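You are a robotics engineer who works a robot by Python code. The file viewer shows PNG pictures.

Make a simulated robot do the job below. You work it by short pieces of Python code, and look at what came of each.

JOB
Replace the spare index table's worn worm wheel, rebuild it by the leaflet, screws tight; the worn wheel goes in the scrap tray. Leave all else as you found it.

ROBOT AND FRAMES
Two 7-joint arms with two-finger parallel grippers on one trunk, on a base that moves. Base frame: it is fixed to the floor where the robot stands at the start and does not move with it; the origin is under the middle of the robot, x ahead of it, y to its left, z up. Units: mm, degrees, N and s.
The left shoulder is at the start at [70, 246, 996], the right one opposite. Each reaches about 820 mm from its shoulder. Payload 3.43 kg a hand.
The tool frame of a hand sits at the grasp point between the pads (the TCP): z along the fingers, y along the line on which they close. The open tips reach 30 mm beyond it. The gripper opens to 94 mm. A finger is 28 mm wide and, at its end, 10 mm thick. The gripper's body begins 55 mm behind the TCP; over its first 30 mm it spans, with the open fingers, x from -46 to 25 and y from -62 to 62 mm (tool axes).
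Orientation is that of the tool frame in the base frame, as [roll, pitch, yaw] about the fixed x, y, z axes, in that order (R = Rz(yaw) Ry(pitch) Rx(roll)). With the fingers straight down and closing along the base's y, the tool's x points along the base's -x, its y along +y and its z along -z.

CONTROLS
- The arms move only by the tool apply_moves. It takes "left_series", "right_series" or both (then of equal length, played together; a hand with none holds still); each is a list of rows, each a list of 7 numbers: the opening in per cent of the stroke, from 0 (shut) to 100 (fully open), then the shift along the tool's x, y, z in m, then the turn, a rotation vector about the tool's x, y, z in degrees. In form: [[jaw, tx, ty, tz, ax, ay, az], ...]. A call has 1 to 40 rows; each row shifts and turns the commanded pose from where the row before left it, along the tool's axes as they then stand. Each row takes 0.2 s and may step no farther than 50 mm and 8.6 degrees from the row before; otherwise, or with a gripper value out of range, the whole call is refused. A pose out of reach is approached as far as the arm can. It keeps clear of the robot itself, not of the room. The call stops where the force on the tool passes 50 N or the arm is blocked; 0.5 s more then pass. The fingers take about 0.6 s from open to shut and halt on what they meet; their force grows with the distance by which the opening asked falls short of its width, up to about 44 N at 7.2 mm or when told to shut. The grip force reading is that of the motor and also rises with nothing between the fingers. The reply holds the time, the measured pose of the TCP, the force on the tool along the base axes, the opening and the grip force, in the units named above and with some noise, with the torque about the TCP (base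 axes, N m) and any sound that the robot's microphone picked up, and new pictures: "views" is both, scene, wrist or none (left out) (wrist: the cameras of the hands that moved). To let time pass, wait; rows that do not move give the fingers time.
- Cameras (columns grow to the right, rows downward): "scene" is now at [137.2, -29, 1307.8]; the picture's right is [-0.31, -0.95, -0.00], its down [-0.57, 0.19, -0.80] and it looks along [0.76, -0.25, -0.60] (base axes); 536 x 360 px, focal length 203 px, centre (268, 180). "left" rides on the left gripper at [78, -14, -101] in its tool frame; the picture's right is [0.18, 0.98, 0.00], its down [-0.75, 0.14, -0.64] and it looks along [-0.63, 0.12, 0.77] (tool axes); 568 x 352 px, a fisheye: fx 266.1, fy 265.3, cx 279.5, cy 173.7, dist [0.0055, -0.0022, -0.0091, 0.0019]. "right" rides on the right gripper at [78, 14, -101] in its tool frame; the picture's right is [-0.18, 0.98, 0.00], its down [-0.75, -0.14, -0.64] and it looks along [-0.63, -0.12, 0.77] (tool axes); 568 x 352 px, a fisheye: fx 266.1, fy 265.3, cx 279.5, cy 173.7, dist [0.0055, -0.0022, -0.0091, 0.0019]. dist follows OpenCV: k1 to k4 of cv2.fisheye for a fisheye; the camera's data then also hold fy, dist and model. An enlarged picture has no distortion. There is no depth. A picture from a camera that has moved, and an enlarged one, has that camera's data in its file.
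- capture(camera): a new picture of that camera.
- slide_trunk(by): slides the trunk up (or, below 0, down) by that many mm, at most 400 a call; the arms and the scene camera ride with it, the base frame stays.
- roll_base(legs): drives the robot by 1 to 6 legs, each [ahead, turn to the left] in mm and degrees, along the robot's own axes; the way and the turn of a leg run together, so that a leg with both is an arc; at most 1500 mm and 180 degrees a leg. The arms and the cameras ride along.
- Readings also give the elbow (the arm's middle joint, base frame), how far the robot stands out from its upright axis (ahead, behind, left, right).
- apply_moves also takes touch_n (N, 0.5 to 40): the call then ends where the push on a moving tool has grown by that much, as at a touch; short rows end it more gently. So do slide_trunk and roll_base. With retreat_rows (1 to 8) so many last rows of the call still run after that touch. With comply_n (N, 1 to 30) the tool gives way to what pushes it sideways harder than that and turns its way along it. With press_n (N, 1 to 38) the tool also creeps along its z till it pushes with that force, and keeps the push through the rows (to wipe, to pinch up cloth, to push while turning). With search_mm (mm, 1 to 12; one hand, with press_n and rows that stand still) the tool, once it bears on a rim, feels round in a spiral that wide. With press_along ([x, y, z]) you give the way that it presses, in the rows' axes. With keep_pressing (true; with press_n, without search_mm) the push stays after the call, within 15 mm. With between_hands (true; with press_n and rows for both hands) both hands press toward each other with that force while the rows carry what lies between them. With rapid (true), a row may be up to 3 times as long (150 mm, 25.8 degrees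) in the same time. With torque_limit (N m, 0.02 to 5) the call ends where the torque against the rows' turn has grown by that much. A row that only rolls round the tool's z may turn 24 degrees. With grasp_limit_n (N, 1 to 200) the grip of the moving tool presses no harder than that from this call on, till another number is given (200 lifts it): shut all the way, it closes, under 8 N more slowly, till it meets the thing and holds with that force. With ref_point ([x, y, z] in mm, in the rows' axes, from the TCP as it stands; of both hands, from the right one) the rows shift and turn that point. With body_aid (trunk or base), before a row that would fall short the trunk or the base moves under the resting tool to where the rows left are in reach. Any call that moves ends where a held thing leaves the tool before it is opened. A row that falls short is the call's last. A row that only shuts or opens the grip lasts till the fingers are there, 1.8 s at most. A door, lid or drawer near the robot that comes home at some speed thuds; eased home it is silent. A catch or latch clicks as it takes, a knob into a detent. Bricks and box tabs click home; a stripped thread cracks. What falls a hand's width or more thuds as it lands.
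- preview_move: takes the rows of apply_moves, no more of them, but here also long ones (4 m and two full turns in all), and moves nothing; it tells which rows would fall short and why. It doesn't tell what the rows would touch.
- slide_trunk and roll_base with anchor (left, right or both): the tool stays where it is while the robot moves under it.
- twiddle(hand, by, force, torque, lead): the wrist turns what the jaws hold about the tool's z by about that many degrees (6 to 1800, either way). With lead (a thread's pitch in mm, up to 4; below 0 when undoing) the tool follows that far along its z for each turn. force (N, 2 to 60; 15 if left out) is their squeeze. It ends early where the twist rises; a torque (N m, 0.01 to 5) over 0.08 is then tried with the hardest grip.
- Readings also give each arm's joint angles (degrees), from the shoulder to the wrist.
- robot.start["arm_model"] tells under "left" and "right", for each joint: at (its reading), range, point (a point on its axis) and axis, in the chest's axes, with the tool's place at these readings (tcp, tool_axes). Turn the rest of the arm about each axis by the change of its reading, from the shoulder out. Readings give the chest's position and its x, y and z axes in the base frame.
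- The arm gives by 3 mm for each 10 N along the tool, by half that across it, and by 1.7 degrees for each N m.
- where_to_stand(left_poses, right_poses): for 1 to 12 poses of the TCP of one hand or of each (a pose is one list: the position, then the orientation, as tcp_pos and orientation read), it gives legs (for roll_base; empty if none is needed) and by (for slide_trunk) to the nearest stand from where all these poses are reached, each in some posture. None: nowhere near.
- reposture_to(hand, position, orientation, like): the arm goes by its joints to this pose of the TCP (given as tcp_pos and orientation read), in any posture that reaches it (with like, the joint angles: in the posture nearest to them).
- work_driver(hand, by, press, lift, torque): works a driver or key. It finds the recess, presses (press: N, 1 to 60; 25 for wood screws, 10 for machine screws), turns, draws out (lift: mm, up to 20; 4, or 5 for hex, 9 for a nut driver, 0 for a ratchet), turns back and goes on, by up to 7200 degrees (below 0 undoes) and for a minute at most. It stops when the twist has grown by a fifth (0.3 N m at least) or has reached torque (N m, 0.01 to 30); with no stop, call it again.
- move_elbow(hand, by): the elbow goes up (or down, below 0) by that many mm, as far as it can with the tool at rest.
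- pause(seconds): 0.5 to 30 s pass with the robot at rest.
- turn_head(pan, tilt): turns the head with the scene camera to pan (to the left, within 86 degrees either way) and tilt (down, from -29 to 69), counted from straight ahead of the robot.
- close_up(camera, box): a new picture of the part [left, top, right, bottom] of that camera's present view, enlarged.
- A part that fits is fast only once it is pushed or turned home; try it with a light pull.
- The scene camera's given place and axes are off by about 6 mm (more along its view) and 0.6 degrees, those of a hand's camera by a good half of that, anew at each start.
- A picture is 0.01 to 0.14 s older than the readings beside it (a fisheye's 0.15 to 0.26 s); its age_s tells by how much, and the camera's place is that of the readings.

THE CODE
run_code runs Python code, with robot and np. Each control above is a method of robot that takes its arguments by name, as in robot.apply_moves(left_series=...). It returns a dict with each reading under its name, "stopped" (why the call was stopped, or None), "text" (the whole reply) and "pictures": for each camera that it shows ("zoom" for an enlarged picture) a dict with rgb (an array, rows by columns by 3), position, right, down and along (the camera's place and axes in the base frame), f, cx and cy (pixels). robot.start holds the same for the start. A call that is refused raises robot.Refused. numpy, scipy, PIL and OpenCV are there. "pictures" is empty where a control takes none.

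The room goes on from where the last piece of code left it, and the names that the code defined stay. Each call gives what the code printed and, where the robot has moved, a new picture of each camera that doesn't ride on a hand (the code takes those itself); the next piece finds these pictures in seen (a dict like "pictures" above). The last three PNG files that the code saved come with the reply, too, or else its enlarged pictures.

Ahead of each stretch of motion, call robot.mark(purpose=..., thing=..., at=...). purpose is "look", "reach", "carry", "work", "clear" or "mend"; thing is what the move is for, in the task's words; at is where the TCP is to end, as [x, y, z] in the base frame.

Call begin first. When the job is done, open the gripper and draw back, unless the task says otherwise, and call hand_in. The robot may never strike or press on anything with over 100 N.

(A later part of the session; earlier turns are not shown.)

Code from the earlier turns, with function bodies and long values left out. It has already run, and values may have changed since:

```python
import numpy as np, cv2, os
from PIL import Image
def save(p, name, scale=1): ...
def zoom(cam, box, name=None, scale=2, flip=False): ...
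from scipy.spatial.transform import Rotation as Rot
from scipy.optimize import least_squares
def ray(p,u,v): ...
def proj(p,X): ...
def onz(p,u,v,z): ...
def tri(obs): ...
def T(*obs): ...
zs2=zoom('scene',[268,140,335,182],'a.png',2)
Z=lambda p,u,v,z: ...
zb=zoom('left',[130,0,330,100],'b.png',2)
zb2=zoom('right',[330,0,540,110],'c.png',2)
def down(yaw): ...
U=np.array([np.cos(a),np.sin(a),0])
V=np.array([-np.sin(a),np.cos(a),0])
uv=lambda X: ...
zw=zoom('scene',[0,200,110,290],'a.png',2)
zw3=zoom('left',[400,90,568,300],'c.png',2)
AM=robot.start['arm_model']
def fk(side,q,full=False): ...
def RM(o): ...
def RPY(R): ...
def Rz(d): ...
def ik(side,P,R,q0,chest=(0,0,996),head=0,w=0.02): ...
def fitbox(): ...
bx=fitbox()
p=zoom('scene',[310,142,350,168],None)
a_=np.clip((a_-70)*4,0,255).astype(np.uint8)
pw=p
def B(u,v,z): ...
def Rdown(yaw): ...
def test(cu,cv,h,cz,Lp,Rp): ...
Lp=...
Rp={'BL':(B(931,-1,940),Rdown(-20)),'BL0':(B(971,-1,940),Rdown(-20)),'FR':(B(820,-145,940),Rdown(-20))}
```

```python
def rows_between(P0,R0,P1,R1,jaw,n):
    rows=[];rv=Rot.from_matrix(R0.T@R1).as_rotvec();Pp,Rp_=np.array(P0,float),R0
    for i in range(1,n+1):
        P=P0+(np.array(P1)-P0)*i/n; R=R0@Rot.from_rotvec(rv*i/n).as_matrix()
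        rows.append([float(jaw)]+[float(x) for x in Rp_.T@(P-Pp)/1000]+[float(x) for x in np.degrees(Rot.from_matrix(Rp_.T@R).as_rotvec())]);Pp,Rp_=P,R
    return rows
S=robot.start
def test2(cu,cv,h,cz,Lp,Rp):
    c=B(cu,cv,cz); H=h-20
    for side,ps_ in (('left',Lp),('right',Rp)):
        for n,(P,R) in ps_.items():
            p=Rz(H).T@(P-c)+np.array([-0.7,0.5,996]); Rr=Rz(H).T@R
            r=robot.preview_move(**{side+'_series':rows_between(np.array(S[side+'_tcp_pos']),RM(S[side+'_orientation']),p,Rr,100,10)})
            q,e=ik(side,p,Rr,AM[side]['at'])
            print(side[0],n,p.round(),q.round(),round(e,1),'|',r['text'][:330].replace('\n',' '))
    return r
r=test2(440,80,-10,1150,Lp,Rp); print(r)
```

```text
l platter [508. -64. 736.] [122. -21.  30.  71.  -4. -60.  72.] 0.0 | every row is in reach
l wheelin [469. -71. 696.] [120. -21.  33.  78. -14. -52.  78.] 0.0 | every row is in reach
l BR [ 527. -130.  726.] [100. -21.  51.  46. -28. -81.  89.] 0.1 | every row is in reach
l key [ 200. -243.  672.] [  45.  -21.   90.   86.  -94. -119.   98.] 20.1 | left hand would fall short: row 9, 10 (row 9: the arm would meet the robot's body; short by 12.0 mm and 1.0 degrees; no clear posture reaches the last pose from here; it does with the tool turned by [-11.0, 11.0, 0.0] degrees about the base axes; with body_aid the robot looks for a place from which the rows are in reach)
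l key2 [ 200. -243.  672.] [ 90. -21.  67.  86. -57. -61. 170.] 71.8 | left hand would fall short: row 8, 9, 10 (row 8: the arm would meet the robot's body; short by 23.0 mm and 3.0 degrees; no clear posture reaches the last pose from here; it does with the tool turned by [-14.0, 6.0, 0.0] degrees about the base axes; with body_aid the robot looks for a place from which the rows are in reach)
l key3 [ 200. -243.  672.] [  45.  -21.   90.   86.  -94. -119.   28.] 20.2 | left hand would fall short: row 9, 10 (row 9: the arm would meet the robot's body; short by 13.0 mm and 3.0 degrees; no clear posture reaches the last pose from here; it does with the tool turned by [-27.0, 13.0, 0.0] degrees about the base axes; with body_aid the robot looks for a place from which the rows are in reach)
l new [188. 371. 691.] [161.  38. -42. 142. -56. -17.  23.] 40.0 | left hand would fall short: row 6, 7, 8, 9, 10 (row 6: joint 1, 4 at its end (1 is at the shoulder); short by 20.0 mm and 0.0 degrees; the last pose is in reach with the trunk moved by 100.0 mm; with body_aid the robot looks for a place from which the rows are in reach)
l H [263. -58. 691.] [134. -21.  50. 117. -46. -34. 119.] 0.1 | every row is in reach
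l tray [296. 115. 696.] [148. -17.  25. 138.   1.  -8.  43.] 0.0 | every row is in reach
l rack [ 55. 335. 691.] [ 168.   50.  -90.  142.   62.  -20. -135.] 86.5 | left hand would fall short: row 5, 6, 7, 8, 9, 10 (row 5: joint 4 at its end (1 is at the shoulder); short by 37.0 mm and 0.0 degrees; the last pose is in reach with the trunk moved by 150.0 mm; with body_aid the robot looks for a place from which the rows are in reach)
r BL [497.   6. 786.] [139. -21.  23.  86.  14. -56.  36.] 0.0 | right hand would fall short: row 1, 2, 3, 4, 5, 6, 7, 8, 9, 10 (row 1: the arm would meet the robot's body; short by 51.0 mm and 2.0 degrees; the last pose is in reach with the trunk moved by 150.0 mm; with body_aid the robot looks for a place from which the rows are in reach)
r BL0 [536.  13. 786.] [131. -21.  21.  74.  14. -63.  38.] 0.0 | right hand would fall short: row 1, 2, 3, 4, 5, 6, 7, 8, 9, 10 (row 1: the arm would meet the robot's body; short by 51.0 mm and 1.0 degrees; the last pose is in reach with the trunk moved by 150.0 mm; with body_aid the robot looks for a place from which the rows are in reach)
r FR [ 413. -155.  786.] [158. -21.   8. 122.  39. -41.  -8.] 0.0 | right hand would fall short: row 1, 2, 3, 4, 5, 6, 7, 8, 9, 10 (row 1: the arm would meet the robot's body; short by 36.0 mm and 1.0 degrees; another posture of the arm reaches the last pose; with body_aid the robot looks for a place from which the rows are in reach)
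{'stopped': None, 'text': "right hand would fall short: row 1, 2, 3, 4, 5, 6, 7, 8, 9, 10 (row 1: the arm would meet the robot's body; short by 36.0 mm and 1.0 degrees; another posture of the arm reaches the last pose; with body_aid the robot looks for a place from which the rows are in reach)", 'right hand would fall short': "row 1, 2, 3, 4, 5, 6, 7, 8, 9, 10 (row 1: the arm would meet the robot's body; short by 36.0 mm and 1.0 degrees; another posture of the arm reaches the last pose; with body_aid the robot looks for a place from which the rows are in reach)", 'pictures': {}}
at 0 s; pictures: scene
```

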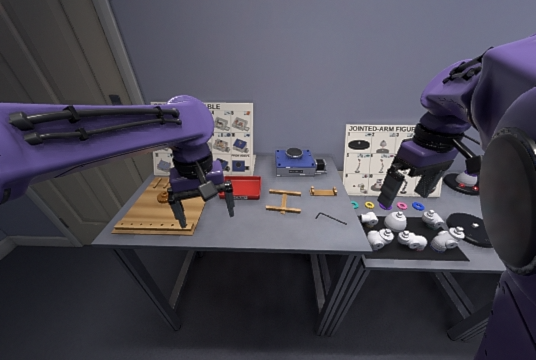

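```python
# leaflet: bottom edge on table, sides perpendicular to it
p=zoom('scene',[140,90,270,185],'a.png',2); pleaf=p
p=zoom('scene',[335,115,450,205],'b.png',2); pleaf2=p
def margins(side,q):
    rg=np.array(AM[side]['range']); return np.minimum(q-rg[:,0],rg[:,1]-q)
rng=np.random.default_rng(0)
def sols(side,P,R,chest,head,n=40):
    rg=np.array(AM[side]['range'],float); out=[]
    for i in range(n):
        q,e=ik(side,P,R,rng.uniform(rg[:,0],rg[:,1]),chest,head,w=0.001)
        if e<0.5:
            el=Rz(head)@fk(side,q,True)[2][3]+np.array(chest); out.append((q,el))
    return out
c=B(440,80,1150);H=-30
for side,(P,R) in (('left',Lp['wheelin']),('right',Rp['BL']),('left',Lp['key3'])):
    print(side)
    for q,el in sorted(sols(side,P,R,c,H),key=lambda s:s[0][0]): print(q.round(),uv(el).round(),margins(side,q).min().round())
```

```text
left
[ 32. -18. 144.  78. -56. 150. 170.] [692. 177. 933.] 2.0
[ 32. -18. 144.  78. -56. 150. 170.] [692. 177. 933.] 2.0
[ 32. -18. 144.  78. -56. 150. 170.] [692. 177. 933.] 2.0
[  48.   -3.  122.   78.  -91. -135.  121.] [764. 231. 968.] 20.0
[  51.   -1.  118.   78.   -3.  131. -154.] [777. 238. 980.] 18.0
[  63.    3.  103.   78.  -80. -117.  119.] [ 808.  253. 1025.] 26.0
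[  64.    3.  103.   78.   23.  116. -138.] [ 809.  254. 1027.] 26.0
[  71.    5.   94.   78.   37.  108. -131.] [ 822.  256. 1057.] 28.0
[  82.    4.   82.   78.   55.   96. -124.] [ 833.  253. 1103.] 27.0
[  83.    4.   81.   78.   56.   94. -123.] [ 834.  252. 1108.] 27.0
[ 85.   4.  78.  78. -66. -92. 113.] [ 834.  250. 1116.] 27.0
[ 85.   4.  78.  78. -66. -92. 113.] [ 834.  250. 1117.] 27.0
[ 85.   4.  78.  78. -65. -92. 113.] [ 834.  250. 1117.] 27.0
[  89.    3.   73.   78.   67.   87. -120.] [ 835.  245. 1136.] 26.0
[ 94.   1.  67.  78. -58. -81. 108.] [ 833.  237. 1157.] 24.0
[ 101.   -3.   59.   78.   89.   73. -117.] [ 826.  222. 1189.] 20.0
[ 105.   -6.   53.   78.   98.   67. -118.] [ 818.  209. 1209.] 17.0
[106.  -7.  51.  78. -43. -66.  98.] [ 816.  206. 1213.] 16.0
[110. -10.  47.  78. -37. -62.  95.] [ 807.  195. 1227.] 13.0
[114. -14.  41.  78. -28. -57.  88.] [ 792.  176. 1244.] 9.0
[116. -17.  38.  78. -24. -55.  85.] [ 785.  168. 1250.] 6.0
[118. -19.  36.  78. -19. -53.  82.] [ 778.  160. 1255.] 4.0
[ 119.  -19.   35.   78.  135.   53. -127.] [ 775.  157. 1257.] 4.0
[120. -21.  33.  78. -14. -52.  78.] [ 769.  151. 1260.] 2.0
[120. -21.  33.  78. -14. -52.  78.] [ 769.  151. 1260.] 2.0
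[120. -21.  33.  78. -14. -52.  78.] [ 769.  151. 1260.] 2.0
right
[ 59.   7. 125.  86.  -8. 150. 170.] [ 717. -232. 1014.] 2.0
[ 59.   7. 125.  86.  -8. 150. 170.] [ 717. -232. 1014.] 2.0
[ 59.   7. 125.  86.  -8. 150. 170.] [ 717. -232. 1014.] 2.0
[  67.   12.  114.   86.  -64. -134.  106.] [ 727. -255. 1050.] 30.0
[  74.   14.  106.   86.  -63. -125.  102.] [ 732. -266. 1077.] 37.0
[  97.   15.   78.   86.   68.   97. -150.] [ 739. -272. 1179.] 22.0
[ 108.   12.   65.   86.   85.   85. -147.] [ 735. -256. 1227.] 25.0
[116.   7.  56.  86. -38. -76.  75.] [ 728. -234. 1262.] 30.0
[ 119.    5.   51.   86.  106.   72. -148.] [ 725. -222. 1275.] 24.0
[119.   5.  51.  86. -34. -72.  72.] [ 724. -222. 1275.] 28.0
[125.  -0.  44.  86. -25. -66.  64.] [ 716. -196. 1299.] 23.0
[ 127.   -3.   40.   86.  126.   63. -154.] [ 711. -183. 1307.] 18.0
[130.  -6.  37.  86. -15. -61.  56.] [ 706. -168. 1315.] 17.0
[133. -11.  32.  86.  -5. -58.  49.] [ 697. -144. 1324.] 12.0
[135. -14.  29.  86.   1. -57.  45.] [ 691. -128. 1328.] 9.0
[136. -16.  27.  86.   4. -57.  43.] [ 689. -122. 1329.] 7.0
[139. -21.  23.  86.  14. -56.  36.] [ 680.  -96. 1331.] 2.0
[139. -21.  23.  86.  14. -56.  36.] [ 680.  -96. 1331.] 2.0
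[139. -21.  23.  86.  14. -56.  36.] [ 680.  -96. 1331.] 2.0
[139. -21.  23.  86.  14. -56.  36.] [ 680.  -96. 1331.] 2.0
left
at 0 s; pictures: a.png, b.png
```

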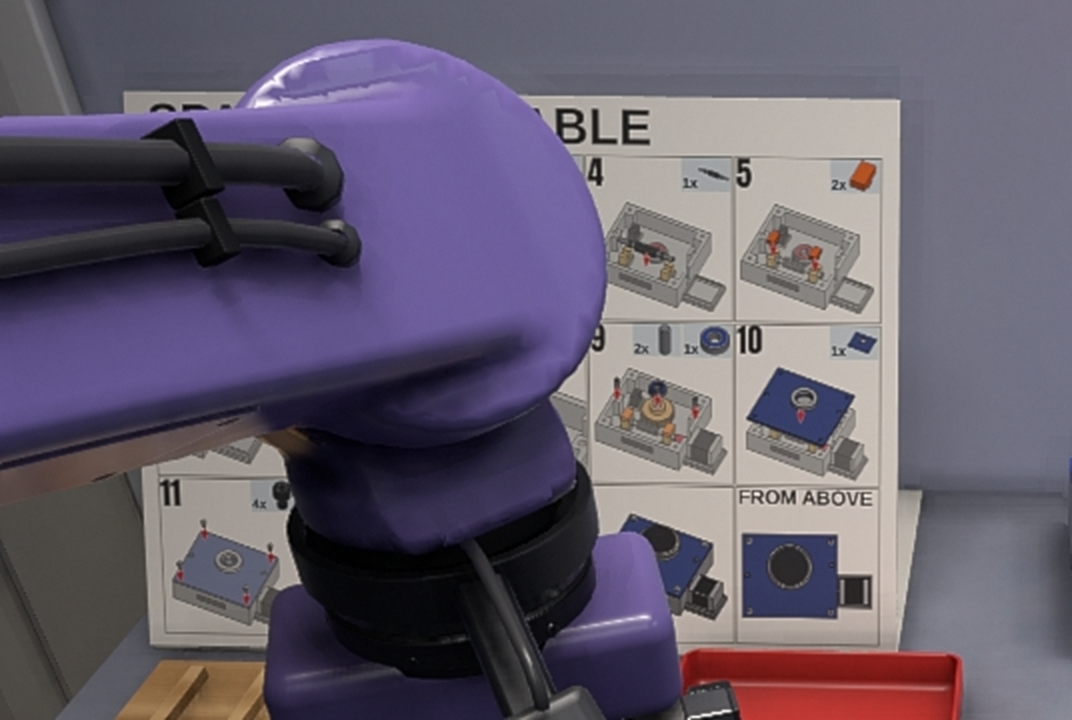

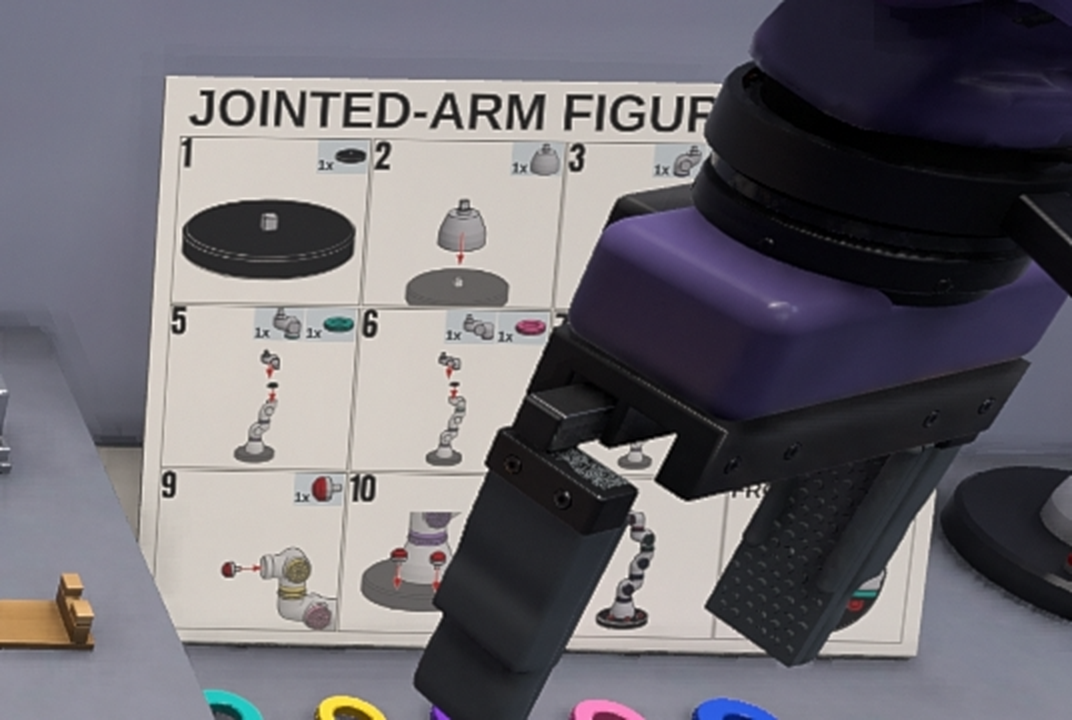

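```python
def onv(p,u,v,vv):
    o,d=ray(p,u/2,v/2); return o+d*(vv-o@V)/(d@V)
bl=Z(pleaf,150,647,795); br=Z(pleaf,896,652,795); print(uv(bl),uv(br))
print(uv(onv(pleaf,125,92,bl@V)))
w=np.linalg.norm(bl-br); o,d1=ray(pleaf,125/2,92/2); o,d2=ray(pleaf,900/2,100/2)
for z in (980,1000,1020,1040): 
    A=o+d1*(z-o[2])/d1[2]; C=o+d2*(z-o[2])/d2[2]; print(z,uv(A),uv(C),np.linalg.norm(A-C),w)
for z in (900,920,940,960,980): print(z,uv(Z(pleaf2,166,76,z)))
print(uv(Z(pleaf,921,490,797)))
```

```text
[838.49 534.07 795.  ] [846.2  107.52 795.  ]
[ 995.56  534.07 1058.02]
980 [1263.15  694.73  980.  ] [1260.29  133.75  980.  ] 560.9888488907379 426.6154935560993
1000 [1194.55  653.55 1000.  ] [1191.87  126.79 1000.  ] 526.7613413318154 426.6154935560993
1020 [1125.95  612.36 1020.  ] [1123.44  119.83 1020.  ] 492.53383377289305 426.6154935560993
1040 [1057.36  571.17 1040.  ] [1055.02  112.87 1040.  ] 458.3063262139707 426.6154935560993
900 [1175.7  -359.79  900.  ]
920 [1124.84 -341.18  920.  ]
940 [1073.99 -322.57  940.  ]
960 [1023.14 -303.96  960.  ]
980 [ 972.29 -285.35  980.  ]
[1026.47  107.22  797.  ]
at 0 s; pictures: none, as the robot has not moved
```

```python
def ikm(side,P,R,chest,head,q0):
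    # best-margin solution near q0
    Rc=Rz(head); Pc=Rc.T@(np.array(P)-np.array(chest)); Rt=Rc.T@R
    rg=np.array(AM[side]['range'],float); q0=np.clip(np.array(q0,float),rg[:,0]+1.1,rg[:,1]-1.1)
    def f(q):
        p,r=fk(side,q); m=np.minimum(q-rg[:,0],rg[:,1]-q)
        return np.r_[p-Pc, 3*np.degrees(Rot.from_matrix(r@Rt.T).as_rotvec()), 0.003*(q-q0), 0.03*np.maximum(0,30-m)]
    s=least_squares(f,q0,bounds=(rg[:,0]+1,rg[:,1]-1))
    return s.x, np.linalg.norm(s.fun[:6])
qL0=[90,5,70,80,-60,-85,60]; qR0=[105,10,65,86,-45,-85,60]
for st in [(425,75,-8,1220),(425,70,-5,1240),(440,70,-5,1240),(410,65,-10,1220)]:
    c=B(st[0],st[1],st[3]);H=st[2]-20; print(st)
    for side,n,P,yaw in [('left','platter',B(930,-72,885),-20),('left','wheelin',B(890,-72,850),-20),('left','H',B(700,-23,850),-20),('left','new',B(690,412,865),-20),('left','BR',B(937,-140,880),-40),('right','BL',B(931,-1,940),-20),('right','FR',B(820,-145,940),-20)]:
        q,e=ikm(side,P,Rdown(yaw),c,H,qL0 if side=='left' else qR0)
        print('  ',side[0],n,q.round(),round(e,1),margins(side,q).min().round(),uv(Rz(H)@fk(side,q,True)[2][3]+c).round())
for h in (-30,-40):
    c=B(425,72,1220);H=h-20
    for yaw in (37,-143):
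        q,e=ikm('left',[498,-396,826],Rdown(yaw),c,H,qL0); print(h,yaw,(Rz(H).T@(np.array([498,-396,826])-c)).round(),q.round(),round(e,1),margins('left',q).min().round())
```

```text
(425, 75, -8, 1220)
   l platter [ 75.  -3.  85.  59. -72. -95. 100.] 0.0 20.0 [ 798.  229. 1144.]
   l wheelin [ 70.  -1.  84.  66. -79. -93. 105.] 0.0 22.0 [ 793.  239. 1120.]
   l H [ 79.   6.  68. 108. -84. -86. 140.] 0.0 29.0 [ 809.  274. 1151.]
   l new [  16.  113.  112.  143. -106.  -51.   70.] 3.8 1.0 [ 554.  586. 1306.]
   l BR [ 72. -22.  90.  30. -77. -93.  69.] 5.2 1.0 [ 752.  141. 1141.]
   r BL [103.   9.  58.  82. -50. -75.  78.] 0.0 32.0 [ 740. -239. 1270.]
   r FR [112.  43.  51. 118. -67. -73.  81.] 0.0 26.0 [ 650. -389. 1286.]
(425, 70, -5, 1240)
   l platter [ 72.  -8.  87.  52. -76. -94.  95.] 0.0 15.0 [ 777.  217. 1149.]
   l wheelin [ 66.  -5.  86.  60. -82. -92. 101.] 0.0 18.0 [ 771.  231. 1124.]
   l H [ 71.   6.  71. 105. -88. -90. 137.] 0.0 29.0 [ 786.  288. 1134.]
   l new [  73.  106.   61.  140. -106.  -69.   66.] 0.0 4.0 [ 483.  599. 1243.]
   l BR [ 69. -22.  90.  33. -82. -88.  68.] 16.3 1.0 [ 744.  153. 1149.]
   r BL [102.  12.  56.  84. -53. -72.  79.] 0.0 35.0 [ 755. -242. 1284.]
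   r FR [110.  47.  49. 120. -71. -71.  84.] 0.0 24.0 [ 665. -394. 1294.]
(440, 70, -5, 1240)
   l platter [ 71.  -6.  86.  57. -77. -94.  99.] 0.0 17.0 [ 794.  226. 1147.]
   l wheelin [ 66.  -4.  86.  64. -83. -93. 104.] 0.0 19.0 [ 787.  237. 1121.]
   l H [ 68.   6.  72. 106. -89. -93. 140.] 0.0 29.0 [ 797.  287. 1124.]
   l new [  71.  109.   61.  142. -108.  -68.   66.] 0.0 2.0 [ 487.  597. 1248.]
   l BR [ 69. -22.  90.  35. -81. -90.  70.] 10.9 1.0 [ 758.  153. 1147.]
   r BL [103.  13.  56.  88. -55. -71.  82.] 0.0 36.0 [ 767. -247. 1289.]
   r FR [110.  48.  49. 123. -73. -72.  86.] 0.0 21.0 [ 673. -400. 1293.]
(410, 65, -10, 1220)
   l platter [ 77.   2.  83.  61. -70. -92.  98.] 0.0 25.0 [ 796.  226. 1152.]
   l wheelin [ 74.   3.  80.  68. -75. -89. 104.] 0.0 26.0 [ 793.  235. 1135.]
   l H [ 88.   7.  61. 110. -82. -75. 138.] 0.0 30.0 [ 809.  254. 1195.]
   l new [  72.  116.   65.  142. -101.  -69.   61.] 0.0 2.0 [ 467.  581. 1241.]
   l BR [ 74. -20.  87.  28. -72. -93.  67.] 0.0 3.0 [ 746.  126. 1145.]
   r BL [ 94.   6.  69.  73. -55. -85.  79.] 0.0 29.0 [ 722. -243. 1232.]
   r FR [110.  37.  53. 113. -64. -72.  79.] 0.0 31.0 [ 643. -383. 1288.]
-30 37 [ 291. -148. -394.] [103. -22.  44.  87. -39. -40. 171.] 46.6 1.0
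-30 -143 [ 291. -148. -394.] [  52.   -6.   86.   86.  -93. -107.   36.] 0.0 17.0
-40 37 [ 313.  -95. -394.] [112. -22.  37.  95. -30. -30. 171.] 38.0 1.0
-40 -143 [ 313.  -95. -394.] [ 62.   3.  80.  95. -89. -98.  43.] 0.0 26.0
at 0 s; pictures: none, as the robot has not moved
```

```python
print([uv(Z(zb,u,v,0)) for u,v in [(328,163),(318,218)]], [uv(Z(zw3,u,v,0)) for u,v in [(633,453)]], uv(Z(zb2,312,948,0)))
c=B(425,70,1220);H=-55
qa,e=ikm('left',[480,-400,950],Rdown(-143),c,H,[62,3,80,95,-89,-98,43]); Pl=Rz(H).T@(np.array([480,-400,950])-c); print(Pl,qa.round(),e)
# handover candidates in robot frame (chest at origin)
def Rcols(x,z): x=np.array(x,float);z=np.array(z,float);return np.stack([x,np.cross(z,x),z],1)
for kp in ([400,-10,-230],[420,0,-200],[450,20,-220]):
  for ang in (45,60,90):
    d=np.array([np.cos(np.radians(ang)),np.sin(np.radians(ang)),0]) # bend -> tip
    RL=Rcols(-d,[0,0,-1]); PL=np.array(kp)+np.array([0,0,27])
    q,e=ikm('left',PL,RL,(0,0,0),0,qa)
    s=f'{kp} {ang} L {q.round()} {e:.1f}'
    for sg in (1,-1):
        RR=Rcols(sg*np.cross([0,0,1],d),d); PR=np.array(kp)-d*80
        best=min([ikm('right',PR,RR,(0,0,0),0,q0) for q0 in ([30,30,60,100,0,-30,0],[60,40,60,110,-60,-60,60],[30,30,60,100,-90,-40,-60])],key=lambda t:t[1]-0.01*margins('right',t[0]).min())
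        s+=f' R{sg} {best[0].round()} {best[1]:.1f}'
    print(s)
```

```text
[array([ 531.95, -229.79,   -0.  ]), array([ 564.42, -228.87,    0.  ])] [array([539.17, 514.72,   0.  ])] [535.25 511.82   0.  ]
[ 294.99 -137.35 -270.  ] [  72.   -4.   89.   99.  -70. -114.   53.] 0.003102551883529
[400, -10, -230] 45 L [124.  10.  56. 108. -42. -69. 143.] 0.0 R1 [ 32.  69.  89. 140. -91.  45.  16.] 0.0 R-1 [ 28.  69.  93. 140. 111. -43.  38.] 0.0
[400, -10, -230] 60 L [135.   2.  48. 108. -30. -58. 146.] 0.0 R1 [  59.   74.   71.  134. -115.   33.   57.] 0.0 R-1 [ 42.  74.  89. 134.  75. -29.  76.] 0.0
[400, -10, -230] 90 L [146. -10.  38. 108.  -8. -48. 155.] 0.0 R1 [ 51.  66.  94. 111.  11. -52. -19.] 0.0 R-1 [ 86.  61.  54. 111.  38. -55. 142.] 0.0
[420, 0, -200] 45 L [123.  15.  61. 105. -40. -77. 143.] 0.0 R1 [ 31.  68.  98. 142. -78.  40.   9.] 0.0 R-1 [ 36.  68.  93. 142. 123. -42.  31.] 0.0
[420, 0, -200] 60 L [136.   6.  48. 105. -27. -64. 144.] 0.0 R1 [  60.   73.   76.  136. -107.   28.   57.] 0.0 R-1 [ 43.  73.  94. 136.  81. -23.  72.] 0.0
[420, 0, -200] 90 L [147.  -7.  38. 105.  -6. -54. 155.] 0.0 R1 [ 55.  64.  96. 111.  10. -50. -14.] 0.0 R-1 [ 96.  57.  48. 111.  44. -55. 143.] 0.0
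[450, 20, -220] 45 L [114.  19.  65. 101. -46. -83. 143.] 0.0 R1 [ 23.  59. 107. 134. -74.  34.   6.] 0.0 R-1 [ 34.  60.  97. 134. 124. -39.  29.] 0.0
[450, 20, -220] 60 L [129.   9.  48. 101. -33. -66. 143.] 0.0 R1 [  57.   65.   81.  128. -105.   27.   56.] 0.0 R-1 [ 38.  65. 100. 128.  78. -19.  73.] 0.0
[450, 20, -220] 90 L [142.  -5.  34. 101.  -9. -53. 152.] 0.0 R1 [ 55.  56.  96. 102.   9. -51. -13.] 0.0 R-1 [ 90.  50.  52. 102.  47. -57. 143.] 0.0
at 0 s; pictures: none, as the robot has not moved
```

```python
last=dict(robot.start)
def upd(r):
    last.update({k:v for k,v in r.items() if k!='pictures'}); return r
def brief(r,sides=('left','right')):
    s=f"t={r.get('time_s')} stopped={r['stopped']}"
    for sd in sides:
        if sd+'_tcp_pos' in r: s+=f"\n {sd}: P={r[sd+'_tcp_pos']} O={r[sd+'_orientation']} F={r[sd+'_ft_force']} T={r[sd+'_torque']} w={r[sd+'_grip_width']} gf={r[sd+'_grip_force']} q={r[sd+'_joint angles']}"
    known=('stopped','text','time_s','pictures','trunk travel left (down, up)','stands out','chest axes','head pan, tilt')
    s+='\n '+str({k:v for k,v in r.items() if k not in known and not k.startswith('left_') and not k.startswith('right_')})
    ex={k:v for k,v in r.items() if (k.startswith('left_') or k.startswith('right_')) and k.split('_',1)[1] not in ('tcp_pos','orientation','ft_force','torque','grip_width','grip_force','joint angles','elbow')}
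    if ex: s+=str(ex)
    print(s)
fl=lambda a:[float(x) for x in a]
robot.mark(purpose='reach',thing='hex key',at=[480,-400,950])
r=upd(robot.slide_trunk(by=224)); print(r['text'])
ch=np.array(r['chest position'])
PRw=ch+np.array([340,-420,-150]); RRw=Rdown(0)
q,e=ikm('right',PRw,RRw,ch,0,[100,50,55,115,-60,-75,70]); print(q.round(),e,fk('right',q,True)[2][3])
qRw=q
```

```text
time_s: 3.4
left_tcp_pos: [488.6, 1.8, 1212.6]
left_orientation: [-180.0, 0.0, -180.0]
left_ft_force: [-0.9, 0.2, 0.5]
left_torque: [0.0, 0.0, 0.0]
left_grip_width: 93.8
left_grip_force: 0.0
left_joint angles: [154.1, -8.5, 32.7, 79.5, 18.6, -88.6, 61.0]
left_elbow: [217.0, 190.0, 1463.8]
right_tcp_pos: [365.1, -413.0, 1257.8]
right_orientation: [-180.0, 0.1, 179.9]
right_ft_force: [-0.5, -0.8, 0.5]
right_torque: [0.01, 0.0, -0.01]
right_grip_width: 93.9
right_grip_force: 0.0
right_joint angles: [169.6, -19.8, -45.4, 109.6, 49.7, -93.3, -21.7]
right_elbow: [141.2, -167.2, 1491.0]
trunk travel left (down, up): [-800.0, 40.0]
robot x, y, heading: [-4.1, 2.0, 0.2]
stands out: [548.0, 272.0, 309.0, 477.0]
chest position: [0.5, -1.0, 1220.5]
chest axes: [[1.0, 0.0, -0.0002], [0.0, 1.0, 0.0001], [0.0002, -0.0001, 1.0]]
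head pan, tilt: [-18.3, 37.0]
[ 106.  104.   83.  129.  -45. -123.   68.] 0.004434435562278071 [  29.06 -533.99  -15.27]
at 3 s; pictures: scene
```

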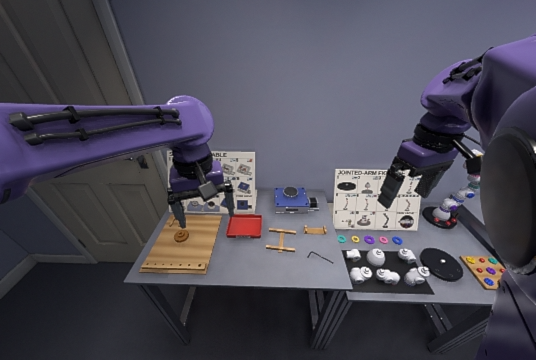

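```python
PRw=ch+np.array([410,-360,-170]); RRw=Rdown(0)
q,e=ikm('right',PRw,RRw,ch,0,[100,50,55,115,-60,-75,70]); print(q.round(),e,fk('right',q,True)[2][3])
robot.mark(purpose='reach',thing='hex key',at=fl(PRw))
r=upd(robot.reposture_to(hand='right',position=fl(PRw),orientation=fl(RPY(RRw)),like=fl(q))); brief(r,['right'])
PLw=ch+np.array([315,-95,-265]); RLw=Rdown(-143+55)
q,e=ikm('left',PLw,RLw,ch,0,qa); print(q.round(),e,fk('left',q,True)[2][3])
robot.mark(purpose='reach',thing='hex key',at=fl(PLw))
r=upd(robot.reposture_to(hand='left',position=fl(PLw),orientation=fl(RPY(RLw)),like=fl(q))); brief(r)
print(r['stands out'])
```

```text
[ 117.   85.   66.  121.  -51. -111.   72.] 0.0022854851332275634 [ 121.91 -532.31   12.9 ]
t=6.8 stopped=None
 right: P=[409.9, -361.9, 1049.4] O=[180.0, 0.2, 179.9] F=[0.5, -0.3, 0.4] T=[0.0, 0.03, 0.01] w=93.9 gf=0.0 q=[121.3, 85.1, 61.4, 121.5, -50.8, -110.5, 71.7]
 {'robot x, y, heading': [-4.1, 2.0, 0.2], 'chest position': [0.4, -1.3, 1220.1]}
[  73.    4.   90.  105.  -69. -115.   50.] 0.0006494855260014962 [347.56 239.   -86.78]
t=9.5 stopped=None
 left: P=[316.1, -95.0, 955.6] O=[179.9, -0.2, 92.0] F=[0.6, -0.5, -0.1] T=[0.0, -0.01, 0.01] w=93.8 gf=0.0 q=[79.3, 4.0, 85.8, 105.3, -67.6, -107.0, 47.9]
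 right: P=[410.1, -361.7, 1049.1] O=[-179.9, 0.2, 179.9] F=[-0.3, -0.4, 0.4] T=[-0.05, -0.02, 0.05] w=93.9 gf=0.2 q=[121.4, 85.0, 61.4, 121.5, -50.7, -110.7, 71.7]
 {'robot x, y, heading': [-4.1, 2.0, 0.2], 'chest position': [0.8, -0.3, 1218.5]}
[465.0, 272.0, 309.0, 601.0]
at 10 s; pictures: scene
```

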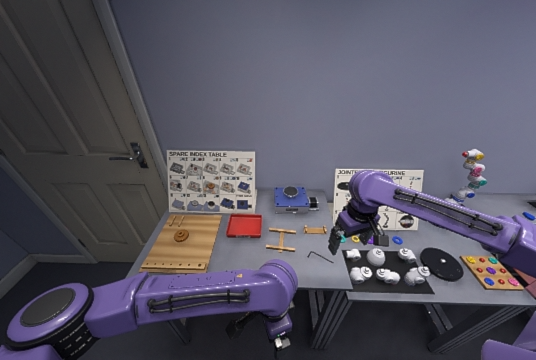

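```python
p=zoom('scene',[162,147,260,217],'a.png',2)
pboard=zoom('scene',[135,205,265,280],'b.png',2)
p=zoom('scene',[196,160,226,210],'c.png',2)
```

```text
at 10 s; pictures: a.png, b.png, c.png
```

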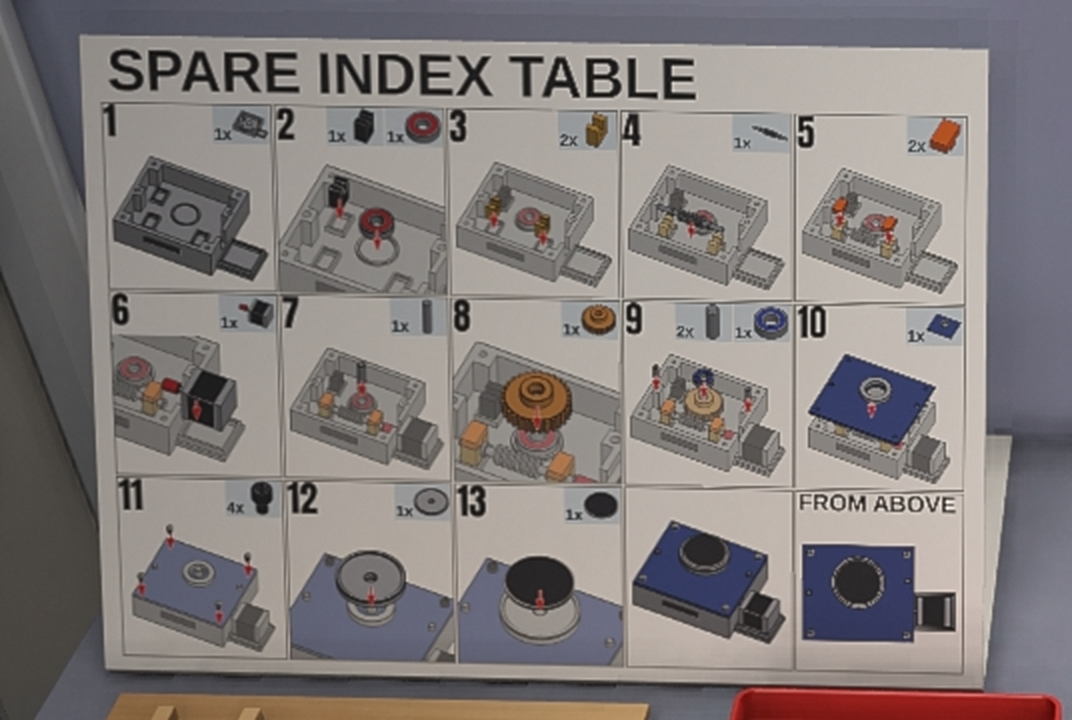

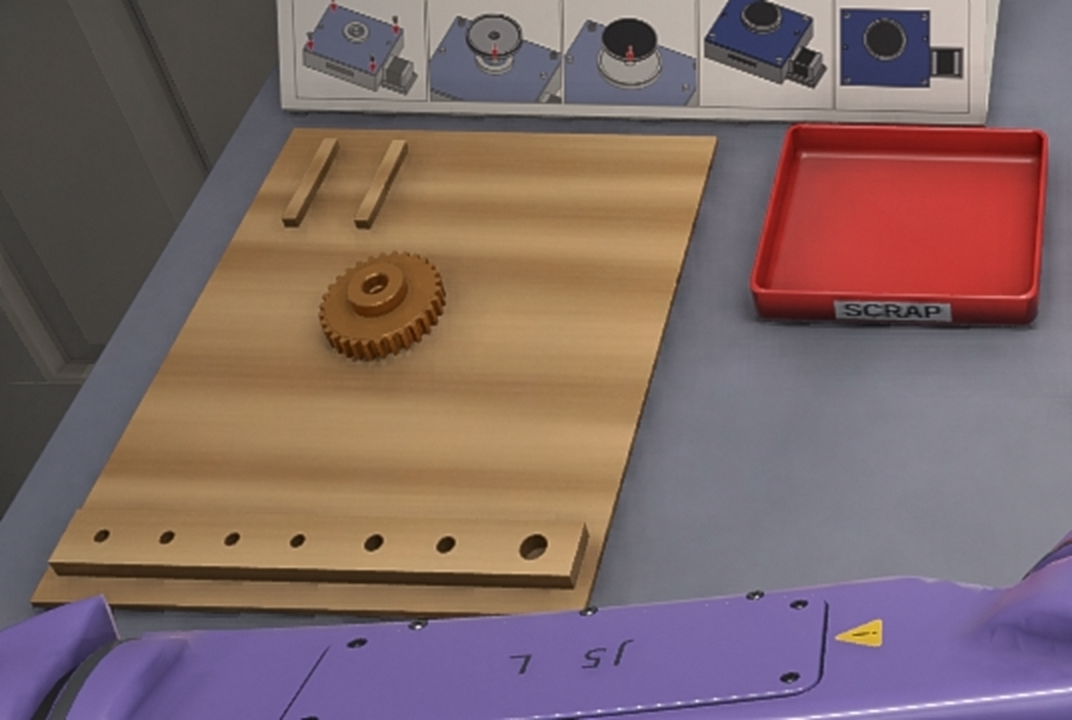

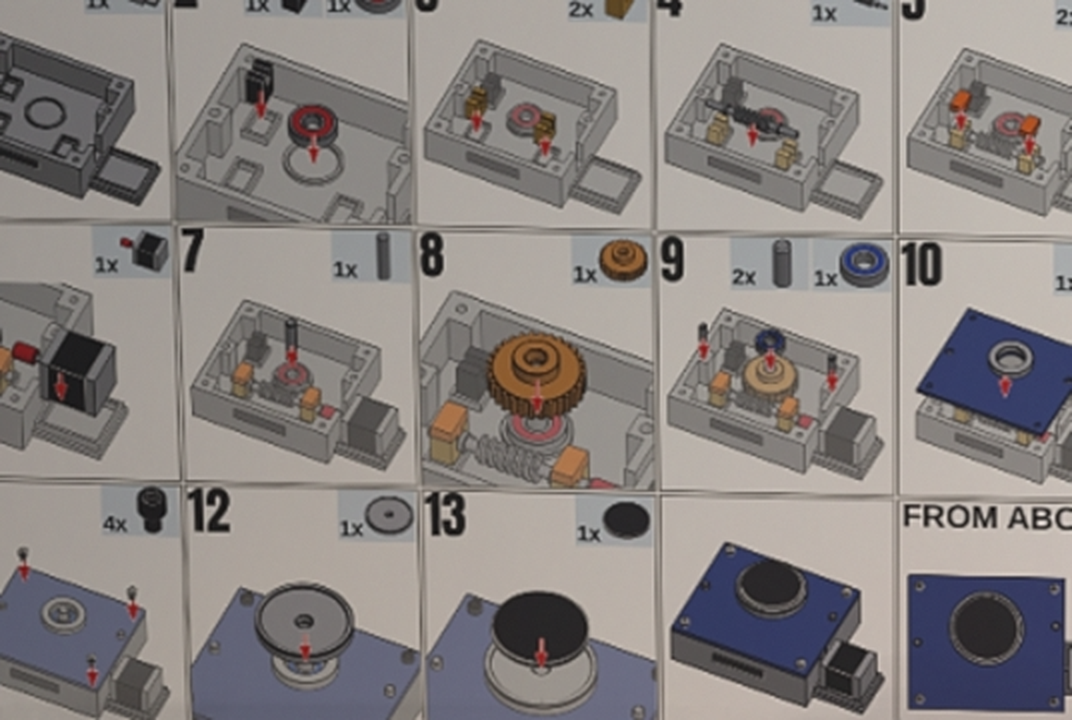

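```python
robot.mark(purpose='reach',thing='hex key',at=[526,-392,955])
r=upd(robot.roll_base(legs=[[437.8,-22.0],[0,-33]])); brief(r)
r=upd(robot.turn_head(pan=10,tilt=62)); print(r['head pan, tilt'])
r=robot.capture(camera='left'); pl=r['pictures']['left']; save(pl,'a.png',2)
```

```text
t=14.0 stopped=None
 left: P=[530.1, -394.3, 955.2] O=[179.9, -0.2, 37.2] F=[-0.1, -0.3, -1.0] T=[0.0, -0.03, 0.01] w=93.8 gf=0.0 q=[79.4, 3.9, 85.7, 105.2, -67.6, -106.9, 47.9]
 right: P=[368.1, -624.0, 1050.1] O=[-179.9, 0.1, 125.2] F=[0.4, 0.3, -0.7] T=[0.02, -0.02, 0.03] w=93.9 gf=0.0 q=[121.5, 85.0, 61.3, 121.5, -50.6, -110.7, 71.8]
 {'robot x, y, heading': [425.2, -82.8, -54.9], 'chest position': [426.6, -81.4, 1217.5]}
[10.1, 62.1]
at 15 s; pictures: scene, a.png
```

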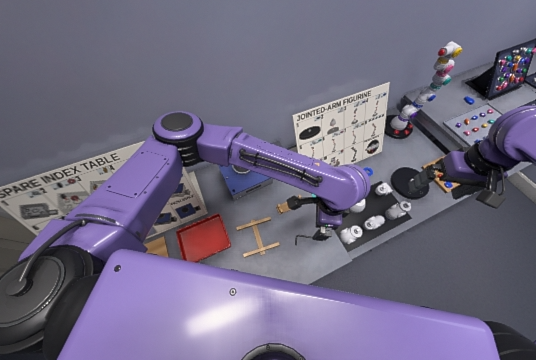

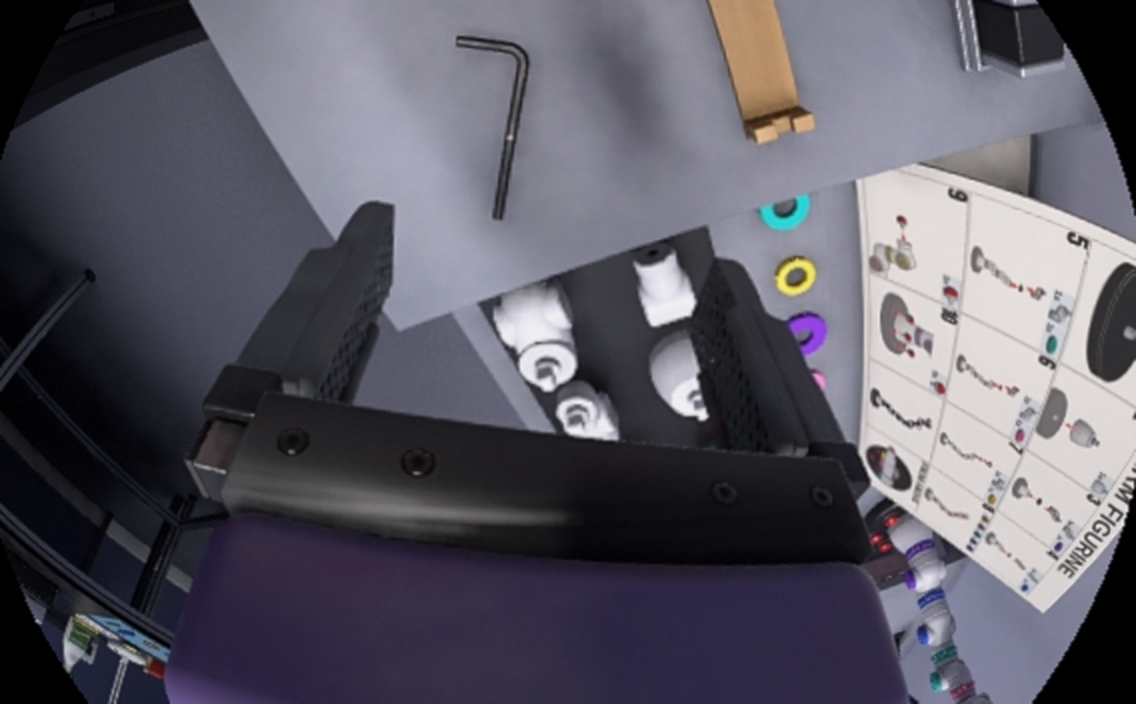

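```python
k1=zoom('left',[215,10,285,120],'a.png',2)
fL1=zoom('left',[160,92,215,175],'b.png',2)
fL2=zoom('left',[335,120,400,200],'c.png',2)
for p in (pl,k1,fL1,fL2): print({k:v for k,v in p.items() if k in('position','right','down','along','f','cx','cy')})
```

```text
{'position': array([ 580.8, -336.5, 1056.9]), 'right': array([ 0.74, -0.67,  0.  ]), 'down': array([-0.52, -0.57,  0.64]), 'along': array([-0.43, -0.48, -0.77]), 'f': 266.1, 'cx': 279.5, 'cy': 173.7}
{'position': array([ 580.8, -336.5, 1056.9]), 'right': array([ 0.74, -0.67,  0.  ]), 'down': array([-0.52, -0.57,  0.64]), 'along': array([-0.43, -0.48, -0.77]), 'f': 1091.5, 'cx': 426.3, 'cy': 791.7}
{'position': array([ 580.8, -336.5, 1056.9]), 'right': array([ 0.74, -0.67,  0.  ]), 'down': array([-0.52, -0.57,  0.64]), 'along': array([-0.43, -0.48, -0.77]), 'f': 1635.7, 'cx': 894.0, 'cy': 559.0}
{'position': array([ 580.8, -336.5, 1056.9]), 'right': array([ 0.74, -0.67,  0.  ]), 'down': array([-0.52, -0.57,  0.64]), 'along': array([-0.43, -0.48, -0.77]), 'f': 1736.6, 'cx': -328.6, 'cy': 382.5}
at 15 s; pictures: a.png, b.png, c.png
```

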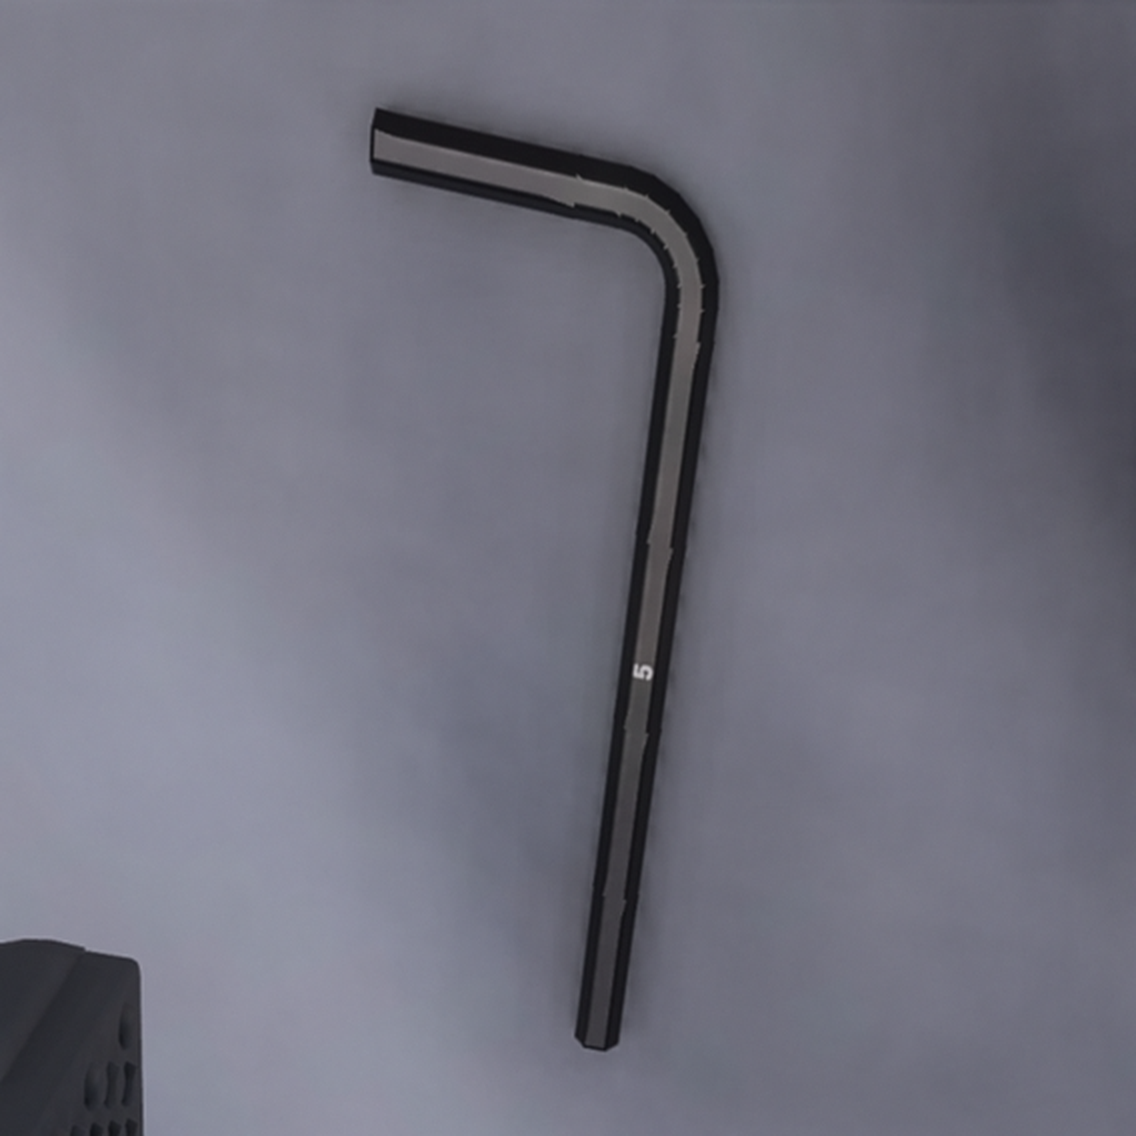

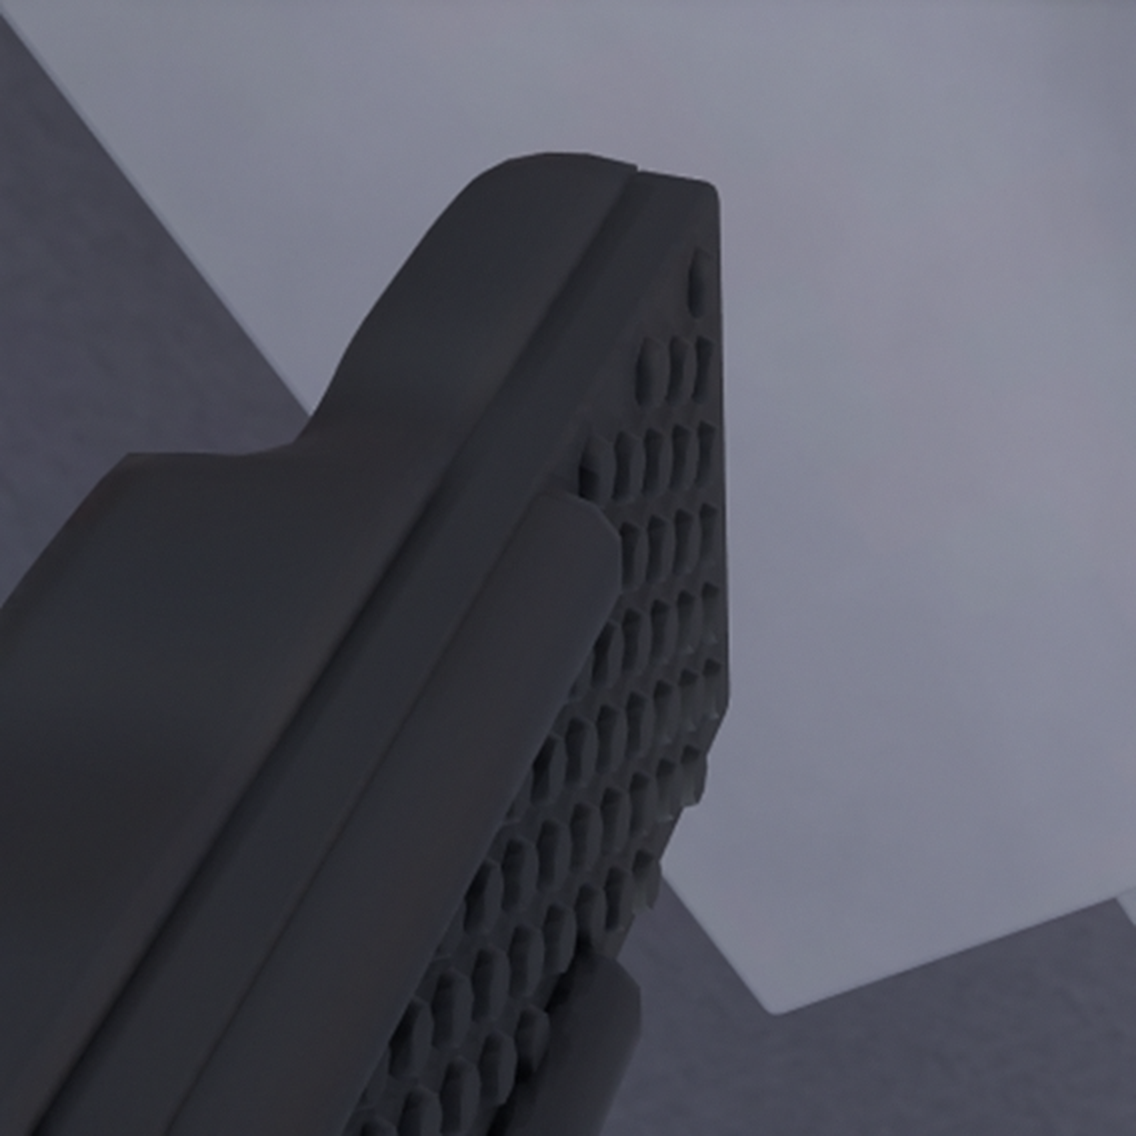

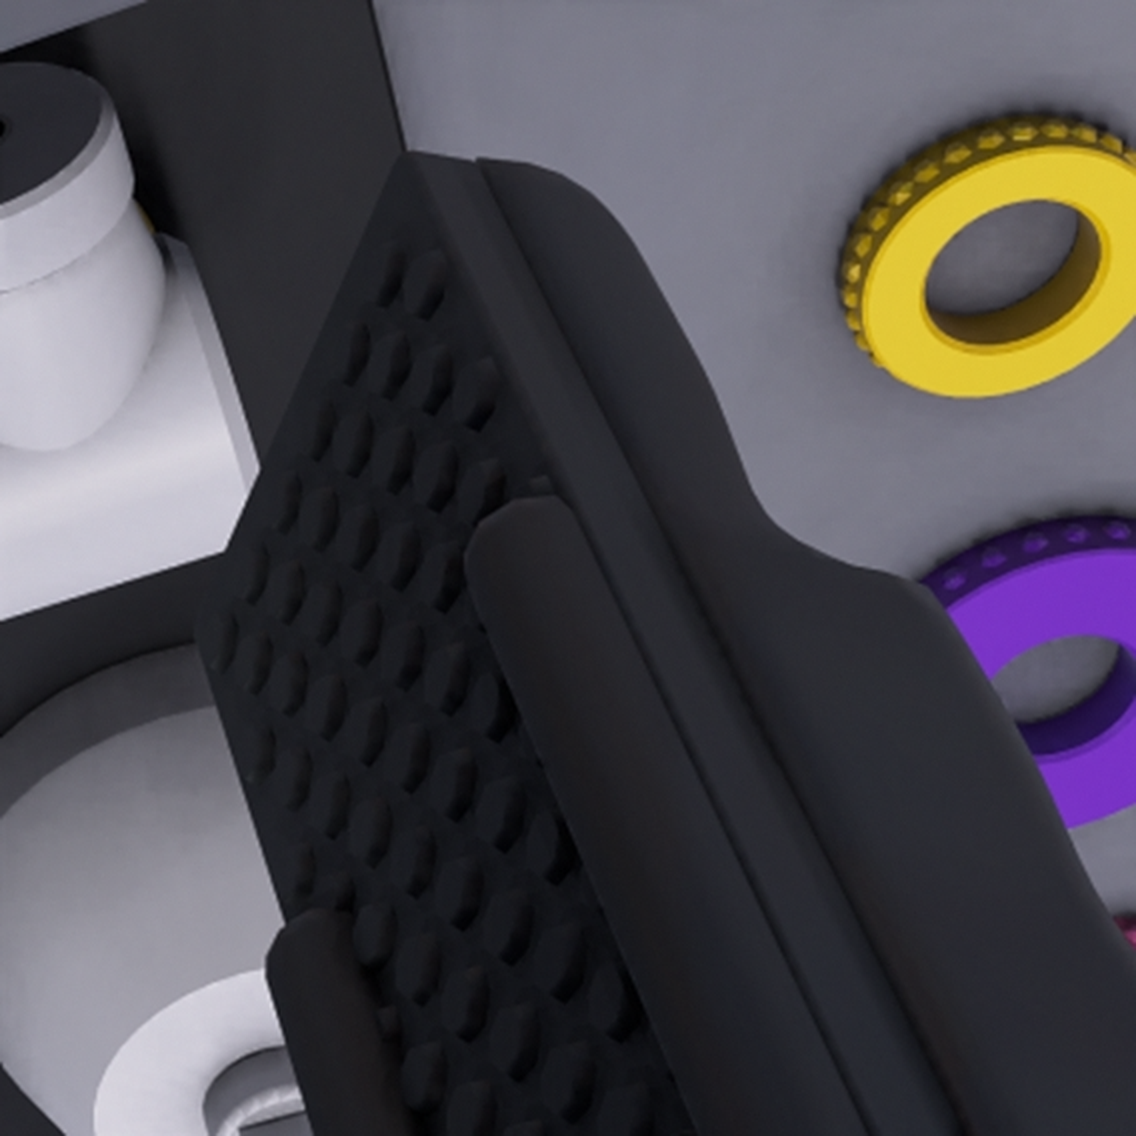

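```python
r=robot.capture(camera='right'); pr2=r['pictures']['right']
fR1=zoom('right',[159,122,224,202],None); fR2=zoom('right',[345,92,400,175],None)
def gam(a,g=0.6): return (255*(a/255.)**g).astype(np.uint8)
Image.fromarray(gam(fR1['rgb'])).resize((1136,1136),Image.LANCZOS).save('a.png')
Image.fromarray(gam(fR2['rgb'])).resize((1136,1136),Image.LANCZOS).save('b.png')
rl=[zoom('left',[x-18,y-18,x+18,y+18]) for x,y in [(146,220),(209,231),(362,247),(410,248)]]
rr=[zoom('right',[x-18,y-18,x+18,y+18]) for x,y in [(138,253),(185,252),(340,238),(406,227)]]
def mosaic(ps,name,cols=4,size=284,g=0.6):
    ims=[np.array(Image.fromarray(gam(p['rgb'],g)).resize((size,size),Image.LANCZOS)) for p in ps]
    while len(ims)%cols: ims.append(ims[0]*0)
    Image.fromarray(np.vstack([np.hstack(ims[i:i+cols]) for i in range(0,len(ims),cols)])).save(name)
mosaic(rl+rr,'c.png')
print([p['rgb'].shape for p in rl+rr])
```

```text
[(568, 568, 3), (568, 568, 3), (568, 568, 3), (568, 568, 3), (568, 568, 3), (568, 568, 3), (568, 568, 3), (568, 568, 3)]
at 15 s; pictures: a.png, b.png, c.png
```

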